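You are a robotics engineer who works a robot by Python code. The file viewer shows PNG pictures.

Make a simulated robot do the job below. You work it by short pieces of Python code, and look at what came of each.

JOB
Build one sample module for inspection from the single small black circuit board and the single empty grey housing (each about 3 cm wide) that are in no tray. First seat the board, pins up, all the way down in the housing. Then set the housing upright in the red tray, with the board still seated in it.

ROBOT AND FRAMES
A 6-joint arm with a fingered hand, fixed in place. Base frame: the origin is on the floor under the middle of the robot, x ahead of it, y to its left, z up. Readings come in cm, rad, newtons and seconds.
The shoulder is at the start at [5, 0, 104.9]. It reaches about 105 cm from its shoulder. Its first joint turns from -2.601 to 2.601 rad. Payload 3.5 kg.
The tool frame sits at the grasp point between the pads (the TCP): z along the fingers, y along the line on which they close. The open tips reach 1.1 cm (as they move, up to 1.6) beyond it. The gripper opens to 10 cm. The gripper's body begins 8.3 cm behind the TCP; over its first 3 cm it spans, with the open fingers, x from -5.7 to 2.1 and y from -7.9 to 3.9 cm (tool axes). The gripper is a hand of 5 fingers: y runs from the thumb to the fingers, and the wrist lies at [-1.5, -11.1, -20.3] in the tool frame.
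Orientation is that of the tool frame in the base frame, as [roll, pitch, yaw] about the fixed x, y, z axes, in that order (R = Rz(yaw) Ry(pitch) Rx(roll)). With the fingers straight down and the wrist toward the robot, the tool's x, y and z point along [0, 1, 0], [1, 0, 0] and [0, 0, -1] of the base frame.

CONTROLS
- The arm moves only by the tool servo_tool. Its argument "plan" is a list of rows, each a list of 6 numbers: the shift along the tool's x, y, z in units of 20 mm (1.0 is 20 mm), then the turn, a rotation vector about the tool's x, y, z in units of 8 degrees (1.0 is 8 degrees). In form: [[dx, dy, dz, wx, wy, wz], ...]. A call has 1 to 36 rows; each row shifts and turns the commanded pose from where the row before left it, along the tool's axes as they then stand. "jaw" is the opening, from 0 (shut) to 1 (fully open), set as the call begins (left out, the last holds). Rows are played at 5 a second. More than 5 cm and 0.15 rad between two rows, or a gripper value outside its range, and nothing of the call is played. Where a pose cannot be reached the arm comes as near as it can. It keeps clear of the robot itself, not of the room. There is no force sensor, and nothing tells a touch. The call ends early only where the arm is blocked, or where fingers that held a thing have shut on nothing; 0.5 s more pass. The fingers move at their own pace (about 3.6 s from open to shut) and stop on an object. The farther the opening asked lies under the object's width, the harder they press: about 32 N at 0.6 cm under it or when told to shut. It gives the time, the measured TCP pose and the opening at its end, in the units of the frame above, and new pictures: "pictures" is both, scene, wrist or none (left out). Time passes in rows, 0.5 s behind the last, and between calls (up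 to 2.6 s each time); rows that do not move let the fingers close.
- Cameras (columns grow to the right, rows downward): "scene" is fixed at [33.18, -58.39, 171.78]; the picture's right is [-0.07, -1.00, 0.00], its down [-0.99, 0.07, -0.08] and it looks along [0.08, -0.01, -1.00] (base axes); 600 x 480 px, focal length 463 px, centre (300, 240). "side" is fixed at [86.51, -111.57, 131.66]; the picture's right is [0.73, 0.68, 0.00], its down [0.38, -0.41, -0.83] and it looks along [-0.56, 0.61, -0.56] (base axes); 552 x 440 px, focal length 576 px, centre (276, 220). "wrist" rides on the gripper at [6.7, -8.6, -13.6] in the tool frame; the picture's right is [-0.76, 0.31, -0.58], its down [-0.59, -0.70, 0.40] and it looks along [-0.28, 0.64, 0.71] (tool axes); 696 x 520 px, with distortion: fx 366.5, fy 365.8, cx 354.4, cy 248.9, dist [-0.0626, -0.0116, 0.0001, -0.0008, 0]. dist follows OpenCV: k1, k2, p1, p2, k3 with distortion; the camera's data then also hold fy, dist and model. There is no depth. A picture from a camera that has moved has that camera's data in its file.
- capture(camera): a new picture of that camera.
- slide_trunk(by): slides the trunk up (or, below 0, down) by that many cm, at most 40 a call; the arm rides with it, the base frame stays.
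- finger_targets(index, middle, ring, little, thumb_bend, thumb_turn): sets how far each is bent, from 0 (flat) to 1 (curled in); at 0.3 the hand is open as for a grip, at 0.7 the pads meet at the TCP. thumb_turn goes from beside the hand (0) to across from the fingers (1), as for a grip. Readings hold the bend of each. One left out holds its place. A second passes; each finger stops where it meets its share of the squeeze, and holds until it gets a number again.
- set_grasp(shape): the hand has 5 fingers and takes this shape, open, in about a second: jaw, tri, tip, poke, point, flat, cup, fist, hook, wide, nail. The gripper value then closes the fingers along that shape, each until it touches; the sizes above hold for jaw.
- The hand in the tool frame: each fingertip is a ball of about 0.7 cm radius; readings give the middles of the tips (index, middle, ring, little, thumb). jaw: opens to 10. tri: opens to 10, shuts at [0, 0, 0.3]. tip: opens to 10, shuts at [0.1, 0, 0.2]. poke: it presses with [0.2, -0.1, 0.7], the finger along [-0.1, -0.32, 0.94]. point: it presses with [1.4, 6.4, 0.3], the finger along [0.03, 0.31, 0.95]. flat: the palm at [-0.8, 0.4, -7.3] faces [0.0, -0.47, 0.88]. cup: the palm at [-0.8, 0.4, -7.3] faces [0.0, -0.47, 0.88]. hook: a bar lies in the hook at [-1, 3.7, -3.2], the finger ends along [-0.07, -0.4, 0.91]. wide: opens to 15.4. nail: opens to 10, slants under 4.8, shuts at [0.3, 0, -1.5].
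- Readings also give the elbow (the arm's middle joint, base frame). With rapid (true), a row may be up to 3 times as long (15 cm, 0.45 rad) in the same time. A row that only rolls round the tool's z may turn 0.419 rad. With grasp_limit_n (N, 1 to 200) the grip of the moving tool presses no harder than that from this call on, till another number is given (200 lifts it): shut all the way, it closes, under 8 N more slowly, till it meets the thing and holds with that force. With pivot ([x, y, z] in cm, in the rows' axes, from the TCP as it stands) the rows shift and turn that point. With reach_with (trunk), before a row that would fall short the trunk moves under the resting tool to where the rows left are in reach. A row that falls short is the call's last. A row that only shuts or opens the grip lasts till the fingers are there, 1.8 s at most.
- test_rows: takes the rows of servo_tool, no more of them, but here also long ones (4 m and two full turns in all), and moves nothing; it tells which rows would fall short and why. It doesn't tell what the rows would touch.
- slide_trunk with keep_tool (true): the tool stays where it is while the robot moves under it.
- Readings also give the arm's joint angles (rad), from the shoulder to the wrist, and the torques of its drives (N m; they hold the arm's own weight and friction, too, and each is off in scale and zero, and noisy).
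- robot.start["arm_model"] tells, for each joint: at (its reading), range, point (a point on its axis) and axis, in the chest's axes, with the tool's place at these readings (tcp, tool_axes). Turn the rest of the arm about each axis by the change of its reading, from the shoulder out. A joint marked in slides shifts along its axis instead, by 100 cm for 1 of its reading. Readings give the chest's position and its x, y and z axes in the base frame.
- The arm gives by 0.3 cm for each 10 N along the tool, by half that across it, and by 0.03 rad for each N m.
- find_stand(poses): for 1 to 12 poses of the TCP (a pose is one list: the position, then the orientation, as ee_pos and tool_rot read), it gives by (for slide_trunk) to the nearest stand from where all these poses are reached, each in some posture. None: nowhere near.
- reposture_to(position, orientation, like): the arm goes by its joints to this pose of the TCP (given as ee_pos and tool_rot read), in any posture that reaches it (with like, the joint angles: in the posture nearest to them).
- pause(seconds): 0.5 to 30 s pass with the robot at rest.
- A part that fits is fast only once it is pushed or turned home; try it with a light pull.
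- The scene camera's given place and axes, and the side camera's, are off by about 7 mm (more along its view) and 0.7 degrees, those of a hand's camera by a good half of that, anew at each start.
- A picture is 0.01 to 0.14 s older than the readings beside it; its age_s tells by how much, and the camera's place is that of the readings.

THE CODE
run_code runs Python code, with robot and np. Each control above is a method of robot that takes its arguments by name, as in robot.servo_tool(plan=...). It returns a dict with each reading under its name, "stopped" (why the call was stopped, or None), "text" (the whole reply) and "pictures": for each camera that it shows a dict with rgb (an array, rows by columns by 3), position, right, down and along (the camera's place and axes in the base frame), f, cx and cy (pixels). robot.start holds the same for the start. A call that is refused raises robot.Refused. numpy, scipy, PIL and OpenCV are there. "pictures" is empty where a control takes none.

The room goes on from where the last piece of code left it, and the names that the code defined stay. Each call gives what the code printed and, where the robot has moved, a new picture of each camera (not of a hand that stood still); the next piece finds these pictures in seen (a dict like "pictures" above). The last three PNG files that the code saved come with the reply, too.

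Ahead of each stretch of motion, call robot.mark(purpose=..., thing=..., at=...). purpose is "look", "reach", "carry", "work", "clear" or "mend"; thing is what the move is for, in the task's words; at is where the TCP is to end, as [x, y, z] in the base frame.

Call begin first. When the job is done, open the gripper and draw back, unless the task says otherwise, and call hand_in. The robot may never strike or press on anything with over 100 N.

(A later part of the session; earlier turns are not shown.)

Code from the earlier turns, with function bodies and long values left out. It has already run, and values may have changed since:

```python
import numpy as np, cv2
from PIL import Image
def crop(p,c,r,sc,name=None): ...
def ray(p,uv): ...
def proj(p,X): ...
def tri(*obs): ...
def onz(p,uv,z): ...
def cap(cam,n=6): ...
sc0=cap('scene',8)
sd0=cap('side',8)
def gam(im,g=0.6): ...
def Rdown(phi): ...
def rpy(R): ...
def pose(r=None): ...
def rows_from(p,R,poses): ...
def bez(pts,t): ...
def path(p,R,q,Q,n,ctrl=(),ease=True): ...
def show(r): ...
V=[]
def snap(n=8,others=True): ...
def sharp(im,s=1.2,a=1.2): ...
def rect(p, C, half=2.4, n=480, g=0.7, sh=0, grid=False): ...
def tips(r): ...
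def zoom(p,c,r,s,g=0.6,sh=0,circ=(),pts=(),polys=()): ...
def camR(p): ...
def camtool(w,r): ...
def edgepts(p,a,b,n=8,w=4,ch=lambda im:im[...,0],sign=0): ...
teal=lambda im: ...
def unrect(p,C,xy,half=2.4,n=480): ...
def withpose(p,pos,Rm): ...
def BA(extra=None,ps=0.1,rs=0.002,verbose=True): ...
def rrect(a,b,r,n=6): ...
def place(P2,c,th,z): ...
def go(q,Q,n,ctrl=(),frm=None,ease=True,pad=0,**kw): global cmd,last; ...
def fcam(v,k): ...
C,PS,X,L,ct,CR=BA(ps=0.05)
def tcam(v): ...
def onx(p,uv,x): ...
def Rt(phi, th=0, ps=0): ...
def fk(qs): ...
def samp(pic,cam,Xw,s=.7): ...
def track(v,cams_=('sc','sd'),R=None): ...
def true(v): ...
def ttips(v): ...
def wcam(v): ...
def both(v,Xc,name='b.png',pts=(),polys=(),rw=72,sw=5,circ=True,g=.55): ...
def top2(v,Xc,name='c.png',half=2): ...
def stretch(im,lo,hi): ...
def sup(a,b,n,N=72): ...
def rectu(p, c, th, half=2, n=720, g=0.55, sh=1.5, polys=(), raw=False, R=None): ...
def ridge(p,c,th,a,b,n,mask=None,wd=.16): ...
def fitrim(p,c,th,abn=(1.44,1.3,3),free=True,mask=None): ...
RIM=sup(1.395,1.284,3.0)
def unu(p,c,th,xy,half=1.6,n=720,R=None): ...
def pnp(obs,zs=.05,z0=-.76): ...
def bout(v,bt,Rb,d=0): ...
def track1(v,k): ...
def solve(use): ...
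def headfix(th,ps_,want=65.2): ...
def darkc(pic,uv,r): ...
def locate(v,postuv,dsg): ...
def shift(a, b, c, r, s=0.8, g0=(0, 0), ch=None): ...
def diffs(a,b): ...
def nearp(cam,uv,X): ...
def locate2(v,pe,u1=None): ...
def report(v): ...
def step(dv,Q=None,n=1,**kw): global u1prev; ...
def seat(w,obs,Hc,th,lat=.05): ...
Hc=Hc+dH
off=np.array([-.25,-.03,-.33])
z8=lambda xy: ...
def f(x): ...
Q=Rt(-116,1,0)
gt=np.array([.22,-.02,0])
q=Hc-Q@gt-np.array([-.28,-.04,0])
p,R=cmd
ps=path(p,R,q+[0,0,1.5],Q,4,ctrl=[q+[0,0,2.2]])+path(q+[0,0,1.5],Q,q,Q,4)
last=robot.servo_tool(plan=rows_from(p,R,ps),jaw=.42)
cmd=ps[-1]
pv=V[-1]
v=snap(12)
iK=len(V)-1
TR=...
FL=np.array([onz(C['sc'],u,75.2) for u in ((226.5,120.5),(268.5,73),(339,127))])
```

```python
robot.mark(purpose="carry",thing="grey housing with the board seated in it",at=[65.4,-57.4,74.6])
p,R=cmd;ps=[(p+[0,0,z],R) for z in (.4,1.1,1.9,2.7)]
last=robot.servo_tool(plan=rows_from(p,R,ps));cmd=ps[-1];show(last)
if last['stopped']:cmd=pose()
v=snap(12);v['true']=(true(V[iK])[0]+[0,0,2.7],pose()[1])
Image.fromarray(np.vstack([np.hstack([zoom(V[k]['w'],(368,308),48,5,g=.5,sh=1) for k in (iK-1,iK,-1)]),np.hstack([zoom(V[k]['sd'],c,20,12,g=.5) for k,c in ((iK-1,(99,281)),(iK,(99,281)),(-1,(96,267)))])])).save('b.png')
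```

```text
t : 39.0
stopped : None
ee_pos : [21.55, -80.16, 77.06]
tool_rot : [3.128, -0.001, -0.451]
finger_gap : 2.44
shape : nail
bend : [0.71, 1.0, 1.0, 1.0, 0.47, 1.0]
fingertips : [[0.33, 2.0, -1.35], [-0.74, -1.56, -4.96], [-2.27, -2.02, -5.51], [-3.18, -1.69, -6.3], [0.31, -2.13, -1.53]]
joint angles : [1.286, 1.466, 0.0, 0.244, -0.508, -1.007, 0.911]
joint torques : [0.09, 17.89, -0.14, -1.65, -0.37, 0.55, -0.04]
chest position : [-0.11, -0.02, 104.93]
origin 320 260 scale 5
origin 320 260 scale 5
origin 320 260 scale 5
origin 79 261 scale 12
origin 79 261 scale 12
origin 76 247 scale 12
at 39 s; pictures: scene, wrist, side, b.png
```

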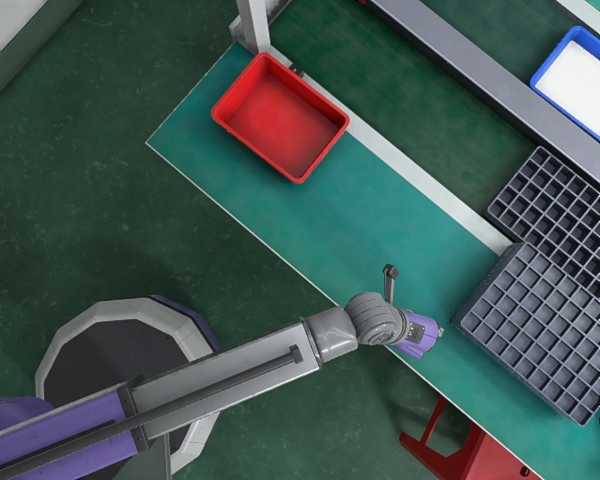

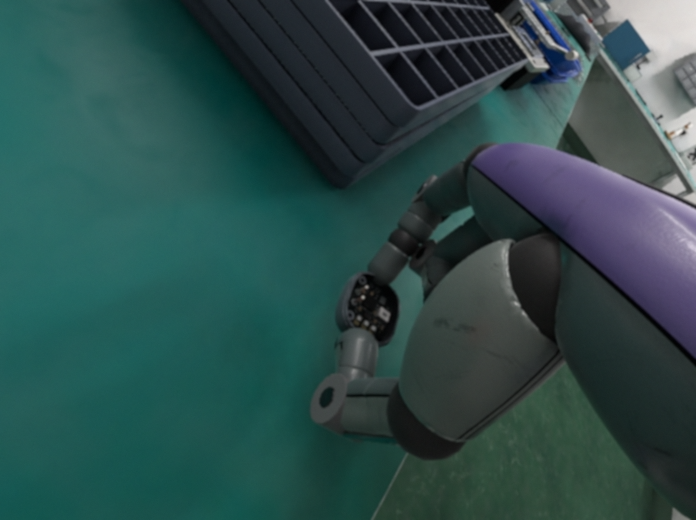

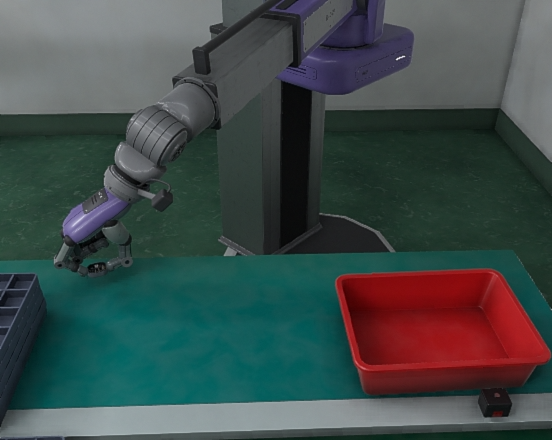

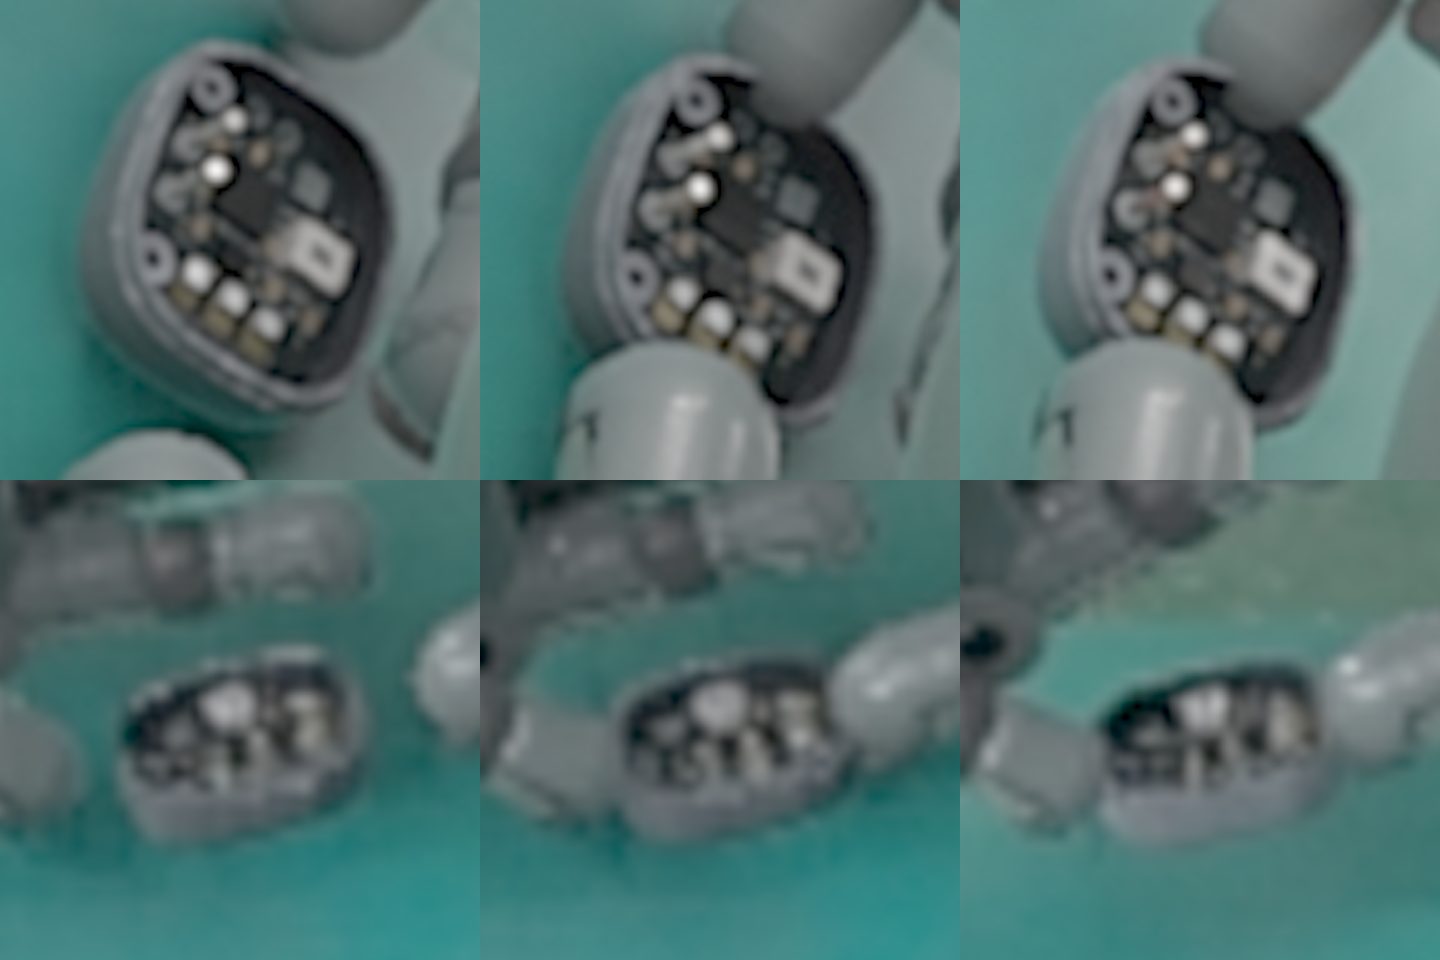

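```python
Q=Rt(-88,1,0);q=np.array([65.4,-57.4,79.0])
p,R=cmd
ctrl=[p+[2,1,6],[50,-65,86],[66,-57.2,88],[65.4,-57.4,86]]
ps=path(p,R,q,Q,22,ctrl)
print(np.array([a for a,_ in ps]));rows=rows_from(p,R,ps);t=robot.test_rows(plan=rows+[[0,0,2.3,0,0,0]])['text'];print(t)
# clearance of the hand's corners over the tray's rim
ax=np.array([np.cos(np.radians(46.6)),np.sin(np.radians(46.6))]);ay=np.array([ax[1],-ax[0]])
pts=np.array([[0,0,-.5],[-1.4,0,-.5],[0,3,-.6],[1,6,-3],[-1,-5.5,-1],[1,-5.5,-1],[-2,4,-1.8],[-4,3.5,-2.2],[-5.8,3,-3],[-5.8,-2.5,-4]])
mn=9
for a,Rr in ps:
    for Xp in a+pts@Rr.T:
        l=np.abs([(Xp[:2]-TR.mean(0)[:2])@ax,(Xp[:2]-TR.mean(0)[:2])@ay]);sd_=max(l[0]-11.2,l[1]-8.2)
        mn=min(mn,np.hypot(max(abs(sd_)-.6,0),max(Xp[2]-81,0)))
print('clearance',mn)
if t.startswith('every') and mn>1.2:
    last=robot.servo_tool(plan=rows);cmd=ps[-1];show(last)
    v=snap(12);v['true']=pose()
    Image.fromarray(np.hstack([zoom(V[k]['w'],(368,308),48,5,g=.5,sh=1) for k in (iK,-2,-1)])).save('b.png')
```

```text
[[ 22.211 -79.902  78.018]
 [ 23.34  -79.307  78.961]
 [ 24.865 -78.5    79.823]
 [ 26.708 -77.524  80.617]
 [ 28.815 -76.41   81.353]
 [ 31.143 -75.181  82.038]
 [ 33.654 -73.858  82.677]
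 [ 36.312 -72.461  83.269]
 [ 39.08  -71.009  83.816]
 [ 41.924 -69.522  84.314]
 [ 44.811 -68.016  84.759]
 [ 47.706 -66.511  85.145]
 [ 50.576 -65.023  85.463]
 [ 53.388 -63.57   85.698]
 [ 56.105 -62.17   85.829]
 [ 58.693 -60.841  85.816]
 [ 61.105 -59.606  85.587]
 [ 63.251 -58.51   84.969]
 [ 64.795 -57.72   83.618]
 [ 65.326 -57.443  81.802]
 [ 65.4   -57.401  80.214]
 [ 65.4   -57.4    79.   ]]
every row is in reach
fingertips at the last pose, as now bent (base frame): [[65.8, -59.3, 76.0], [64.6, -55.9, 79.4], [63.1, -55.5, 80.0], [62.2, -55.8, 80.8], [65.7, -55.3, 76.0]]
clearance 2.4202775499010776
t : 44.0
stopped : None
ee_pos : [65.3, -57.52, 79.09]
tool_rot : [3.127, -0.001, 0.035]
finger_gap : 2.44
shape : nail
bend : [0.71, 1.0, 1.0, 1.0, 0.47, 1.0]
fingertips : [[0.33, 2.0, -1.35], [-0.74, -1.56, -4.96], [-2.27, -2.02, -5.51], [-3.18, -1.69, -6.3], [0.31, -2.13, -1.53]]
joint angles : [0.667, 1.496, 0.0, 0.265, -0.555, -1.098, 1.028]
joint torques : [0.05, 19.04, -0.21, -1.43, -0.54, 0.5, -0.06]
chest position : [0.08, -0.16, 104.93]
origin 320 260 scale 5
origin 320 260 scale 5
origin 320 260 scale 5
at 44 s; pictures: scene, wrist, side, b.png
```

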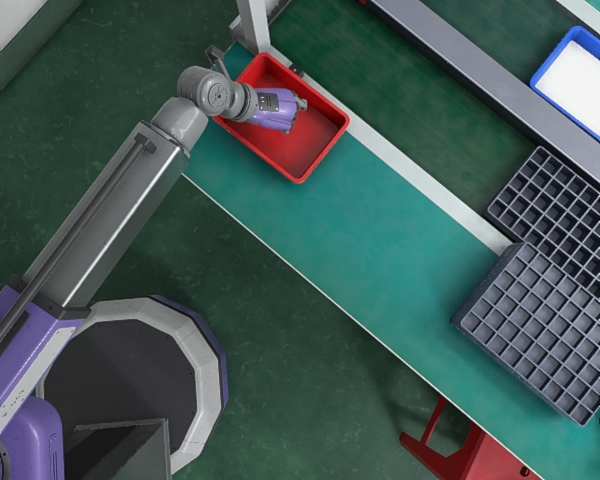

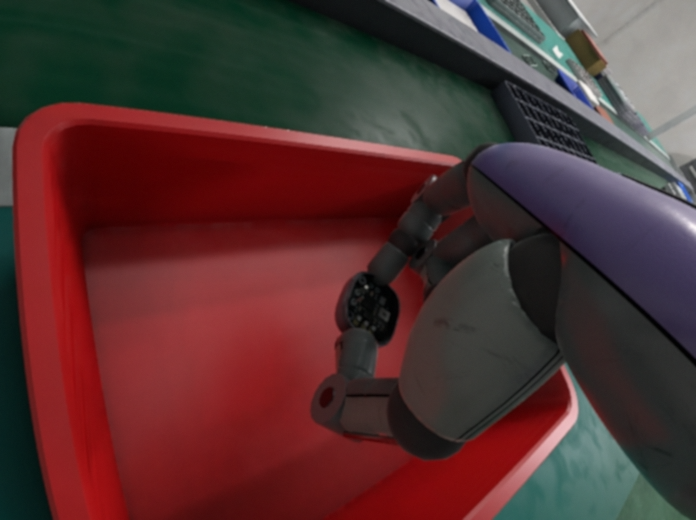

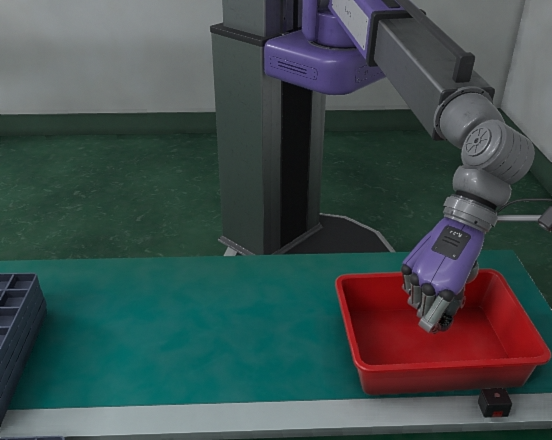

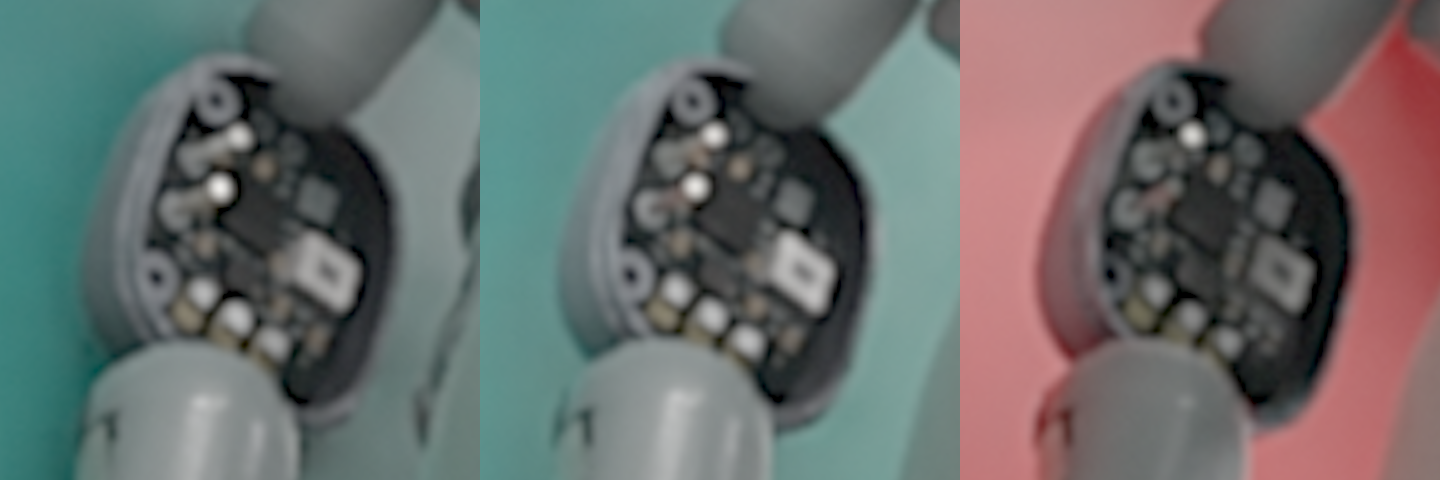

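```python
v=V[-1];w=wcam(v)
print(tri((w,(85,229)),(C['sc'],(268.5,72.5))))
gch=lambda im:im[...,1]
E={'far':[(w,edgepts(w,(110,227),(360,218),ch=gch,w=6)),(C['sc'],edgepts(sc0,(278,80),(330,120),ch=gch,w=3))],
'end':[(w,edgepts(w,(87,270),(120,490),ch=gch,w=7)),(C['sc'],edgepts(sc0,(232,114),(263,79),ch=gch,w=2)),(C['sd'],edgepts(sd0,(485,315),(505,350),ch=gch,w=2))],
'near':[(w,edgepts(w,(345,513),(410,466),ch=gch,w=7)),(C['sd'],edgepts(sd0,(375,310),(470,307),ch=gch,w=2))]}
for z in (75,75.3,75.6):
    print(z,{k:[round(float(np.median([(onz(c_,u,z)[:2]-TR.mean(0)[:2])@(ax if k=='end' else ay) for u in pt])),2) for c_,pt in L_] for k,L_ in E.items()})
Image.fromarray(zoom(w,(250,300),230,2,g=.6,pts=[u for k in E for u in E[k][0][1]])).save('b.png')
```

```text
(array([ 76.716, -55.613,  74.78 ]), [0.01, 0.01])
75 {'far': [7.48, 7.35], 'end': [9.9, 10.03, 9.96], 'near': [-7.34, -7.54]}
75.3 {'far': [7.33, 7.26], 'end': [9.92, 9.93, 9.78], 'near': [-7.23, -7.21]}
75.6 {'far': [7.17, 7.17], 'end': [9.94, 9.83, 9.6], 'near': [-7.12, -6.89]}
origin 20 70 scale 2
at 44 s; pictures: b.png
```

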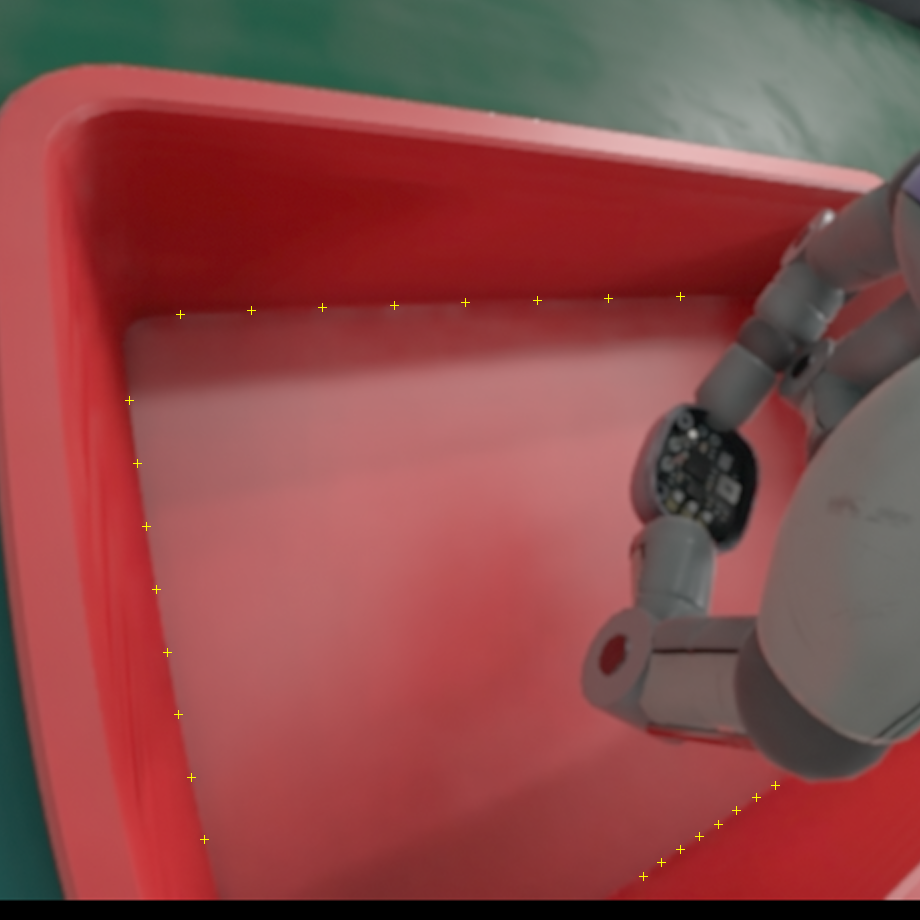

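```python
go([65.4,-57.4,74.48],cmd[1],7,frm=cmd)
v=snap(12);v['true']=pose()
Image.fromarray(np.hstack([zoom(V[k]['w'],(362,315),60,6,g=.55,sh=1) for k in (-2,-1)])).save('b.png')
```

```text
t : 45.8
stopped : None
ee_pos : [65.6, -57.32, 74.63]
tool_rot : [3.125, -0.002, 0.034]
finger_gap : 2.44
shape : nail
bend : [0.72, 1.0, 1.0, 1.0, 0.47, 1.0]
fingertips : [[0.33, 2.0, -1.35], [-0.74, -1.56, -4.96], [-2.27, -2.02, -5.51], [-3.18, -1.69, -6.3], [0.31, -2.13, -1.53]]
joint angles : [0.665, 1.438, 0.0, 0.271, -0.572, -1.049, 1.065]
joint torques : [0.54, 16.72, 0.23, -4.1, -0.4, 0.34, -0.16]
chest position : [0.07, -0.15, 104.94]
meas-cmd [0.2  0.08 0.15] [ 0.001 -0.002 -0.001]
origin 302 255 scale 6
origin 302 255 scale 6
at 46 s; pictures: scene, wrist, side, b.png
```

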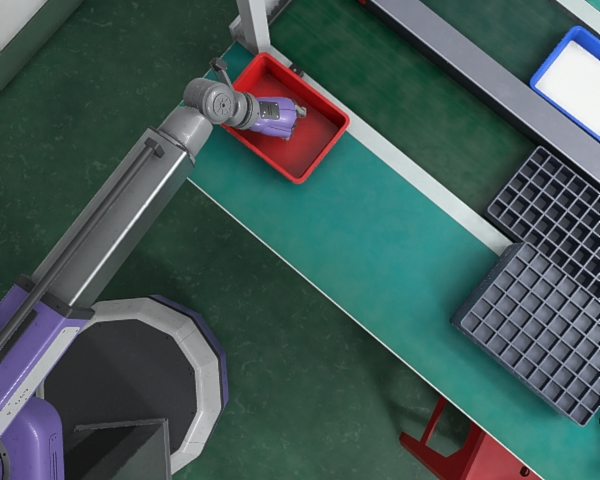

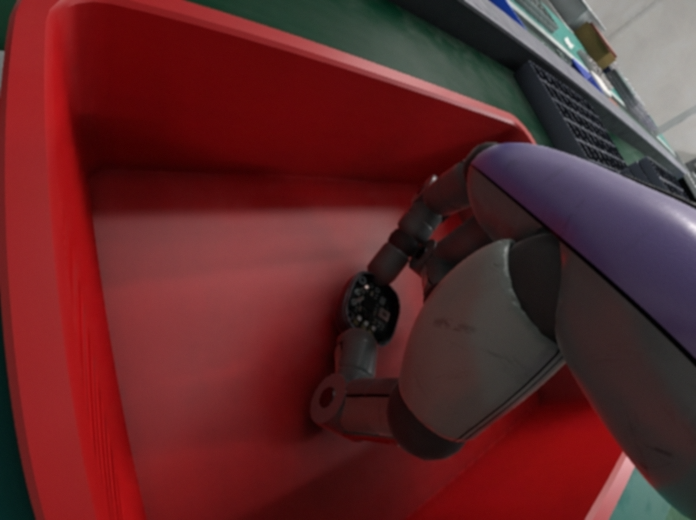

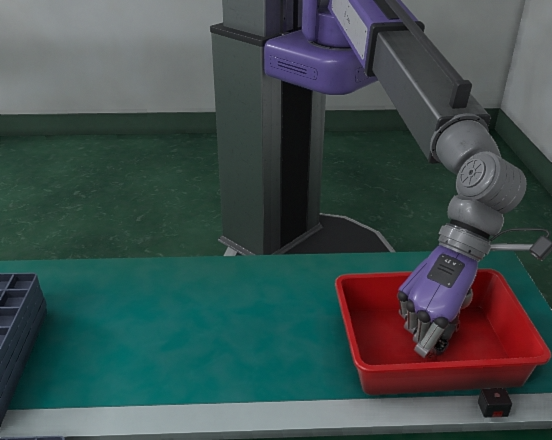

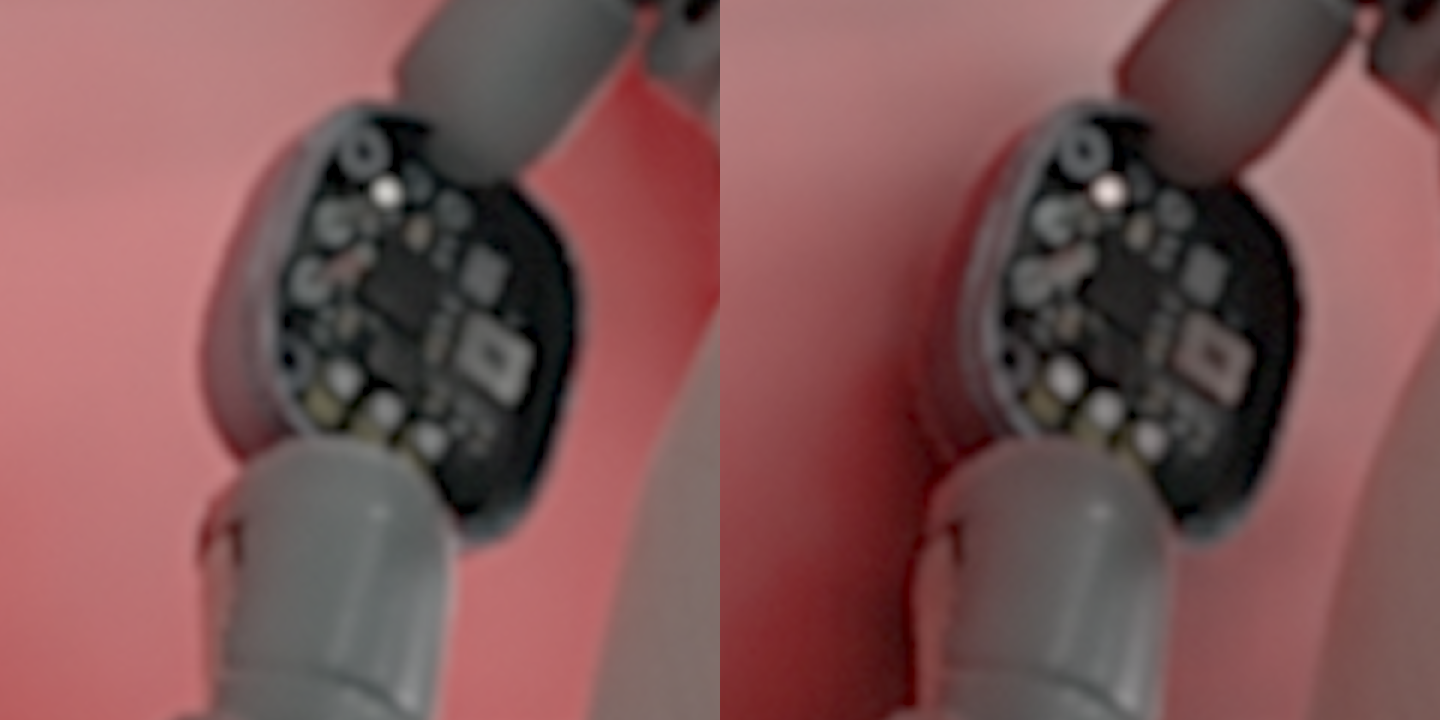

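```python
robot.mark(purpose="clear",thing="grey housing in the red tray",at=[62,-51,93])
go(cmd[0]+[0,0,.08],cmd[1],1,frm=cmd,pad=2,jaw=.42)
v=snap(12);v['true']=pose()
if last['finger_gap']>3.6:
    go(cmd[0]+[0,0,8.0],cmd[1],6,frm=cmd)
    v=snap(20);v['true']=pose()
Hf=np.array([65.7,-57.35,76.15])
Image.fromarray(np.hstack([rectu(wcam(V[k]),Hf,93,g=.5) for k in (-2,-1)])).save('b.png')
```

```text
t : 47.4
stopped : None
ee_pos : [65.44, -57.33, 74.8]
tool_rot : [3.128, -0.001, 0.034]
finger_gap : 4.25
shape : nail
bend : [0.63, 0.91, 0.94, 0.97, 0.43, 1.0]
fingertips : [[0.15, 2.95, -1.4], [-0.92, -1.13, -3.34], [-2.3, -1.76, -4.15], [-3.37, -1.69, -5.0], [0.12, -2.81, -1.48]]
joint angles : [0.665, 1.438, 0.0, 0.271, -0.571, -1.052, 1.063]
joint torques : [-0.37, 16.59, -0.56, -4.25, -0.59, 0.29, -0.02]
chest position : [0.08, -0.15, 104.93]
meas-cmd [0.04 0.07 0.24] [ 0.004 -0.001 -0.001]
t : 49.1
stopped : None
ee_pos : [65.48, -57.32, 82.79]
tool_rot : [3.127, -0.001, 0.034]
finger_gap : 4.22
shape : nail
bend : [0.63, 0.91, 0.94, 0.96, 0.43, 1.0]
fingertips : [[0.15, 2.95, -1.4], [-0.92, -1.13, -3.34], [-2.33, -1.73, -4.19], [-3.26, -1.62, -4.93], [0.12, -2.81, -1.48]]
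joint angles : [0.665, 1.545, 0.0, 0.264, -0.543, -1.141, 1.0]
joint torques : [-0.68, 18.65, 0.0, -0.63, -0.63, 0.47, 0.06]
chest position : [0.08, -0.16, 104.93]
meas-cmd [0.08 0.08 0.23] [ 0.003 -0.001 -0.001]
at 49 s; pictures: scene, wrist, side, b.png
```

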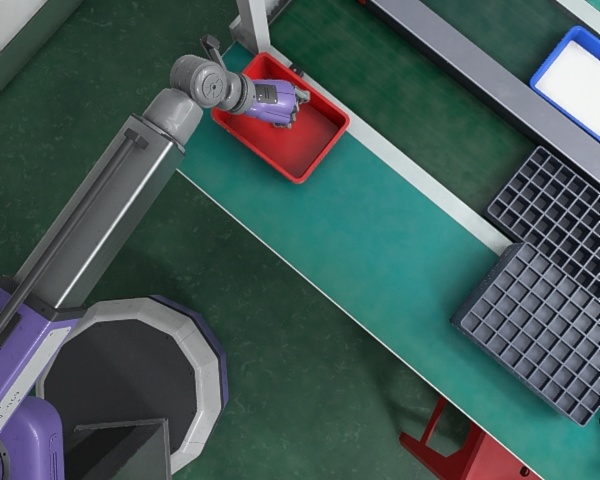

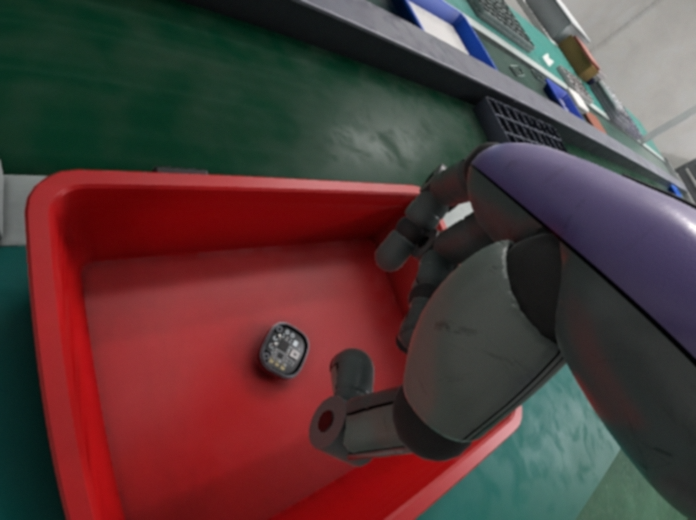

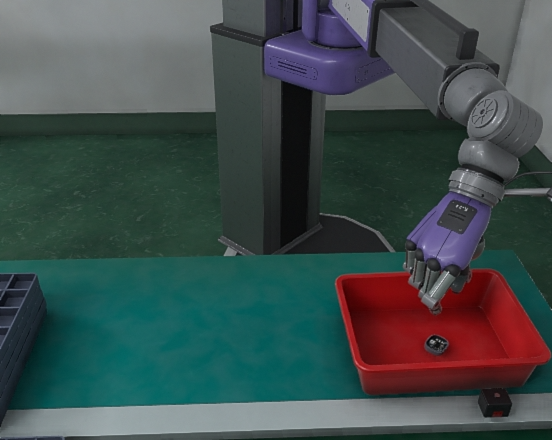

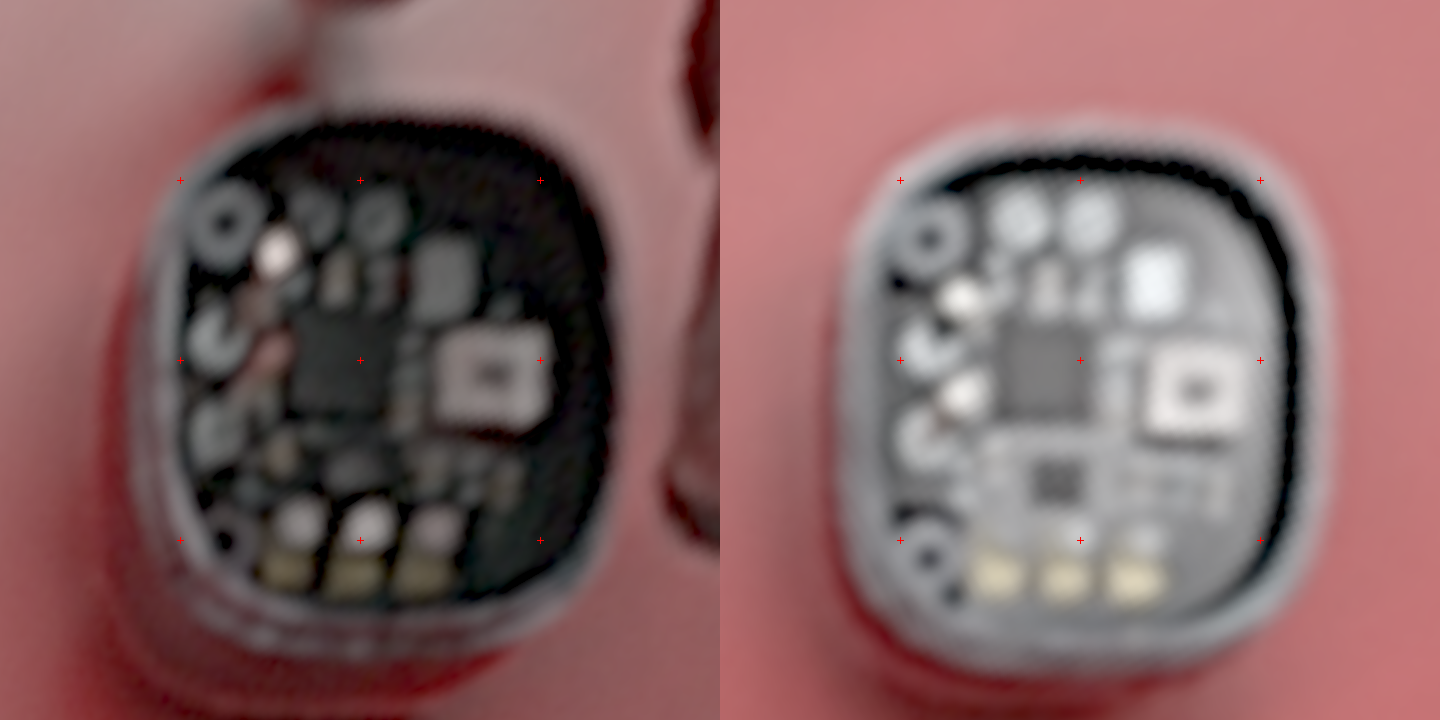

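```python
go([60,-50,94],cmd[1],8,ctrl=[cmd[0]+[0,0,6]],frm=cmd,jaw=1)
v=snap(6)
dsc=np.abs(v['sc']['f32']-sc0['f32']).max(2);dsd=np.abs(v['sd']['f32']-sd0['f32']).max(2)
Image.fromarray(np.clip(np.hstack([dsc,np.pad(dsd,((0,40),(0,0)))])*4,0,255).astype(np.uint8)).save('a.png')
Image.fromarray(np.hstack([zoom(v['sc'],proj(C['sc'],Hf)[0],16,15,g=.7),zoom(v['sd'],proj(C['sd'],Hf)[0],16,15,g=.6)])).save('b.png')
```

```text
t : 51.3
stopped : None
ee_pos : [60.04, -49.89, 94.31]
tool_rot : [3.125, -0.002, 0.035]
finger_gap : 9.95
shape : nail
bend : [0.3, 0.91, 0.94, 0.96, 0.26, 0.98]
fingertips : [[0.07, 5.41, 0.06], [-0.92, -1.13, -3.34], [-2.33, -1.73, -4.19], [-3.26, -1.62, -4.93], [0.02, -5.83, 0.29]]
joint angles : [0.628, 1.714, 0.0, 0.182, -0.527, -1.304, 0.944]
joint torques : [-0.04, 16.71, -0.02, 4.27, -0.53, 0.45, 0.01]
chest position : [0.07, -0.15, 104.93]
meas-cmd [0.04 0.11 0.31] [ 0.001 -0.002  0.   ]
origin 264 104 scale 15
origin 421 328 scale 15
at 51 s; pictures: scene, wrist, side, a.png, b.png
```

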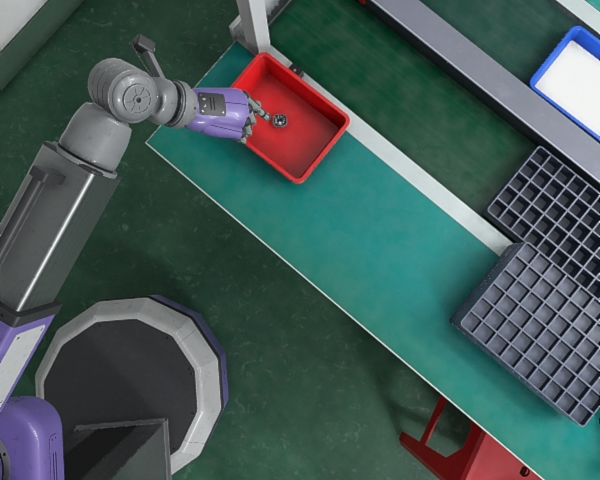

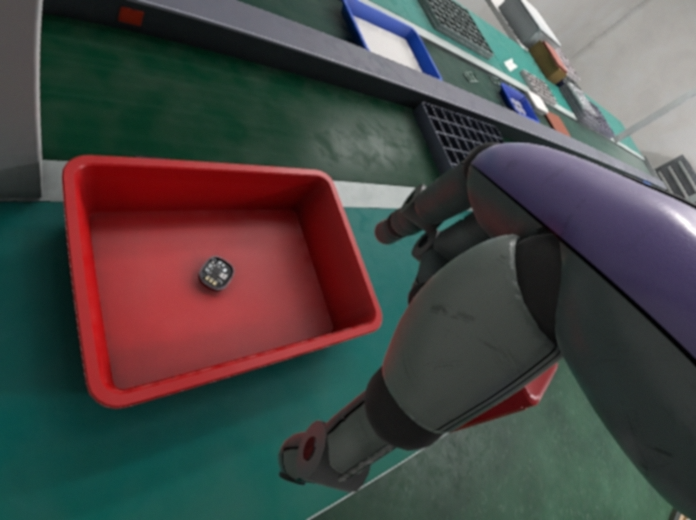

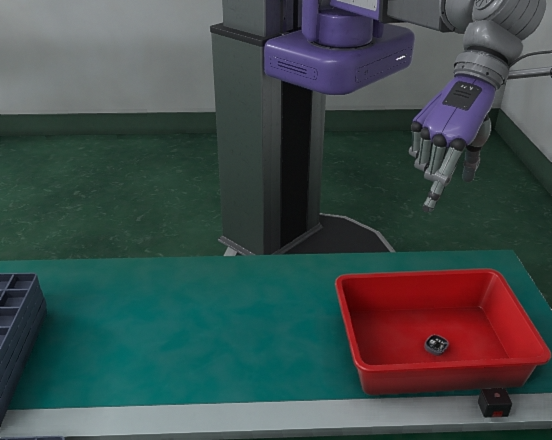

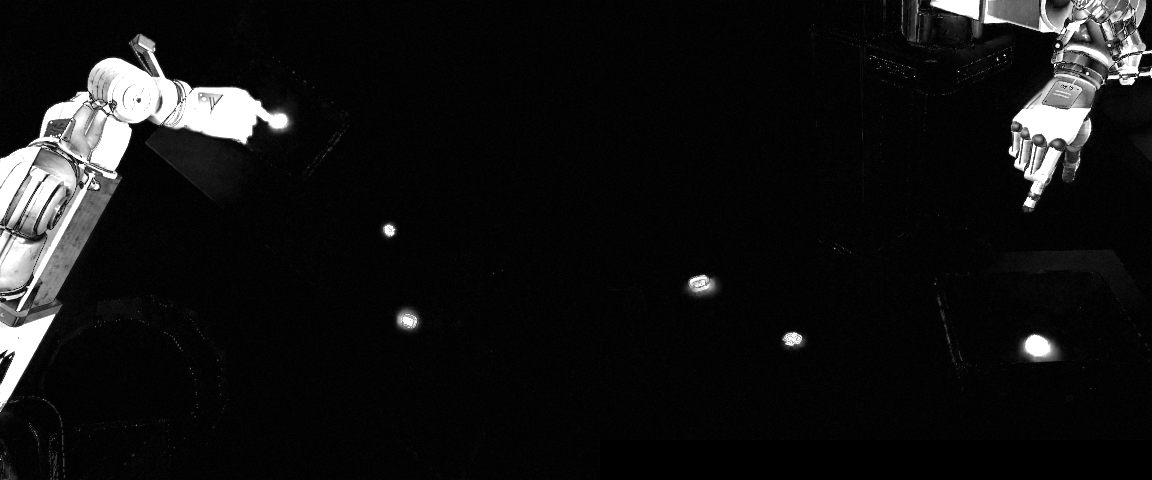

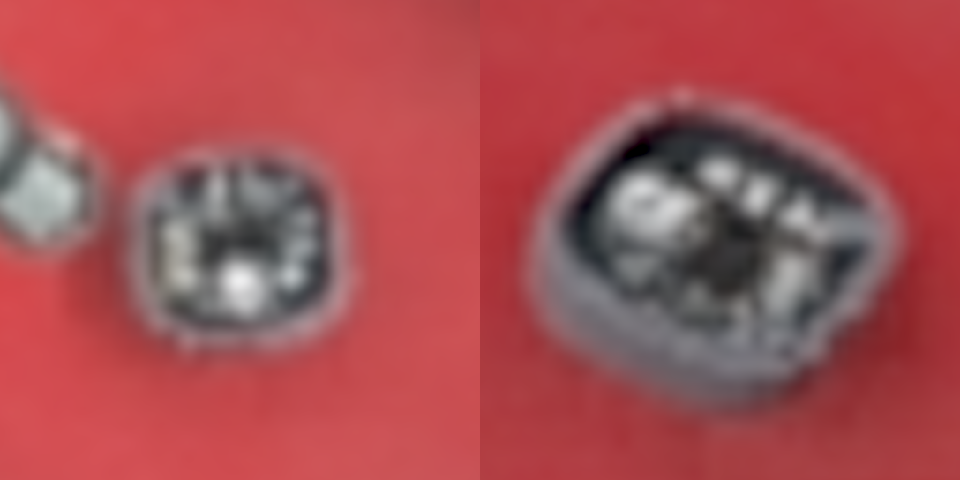

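Request:
hand_in()

```text
Handed in.
```

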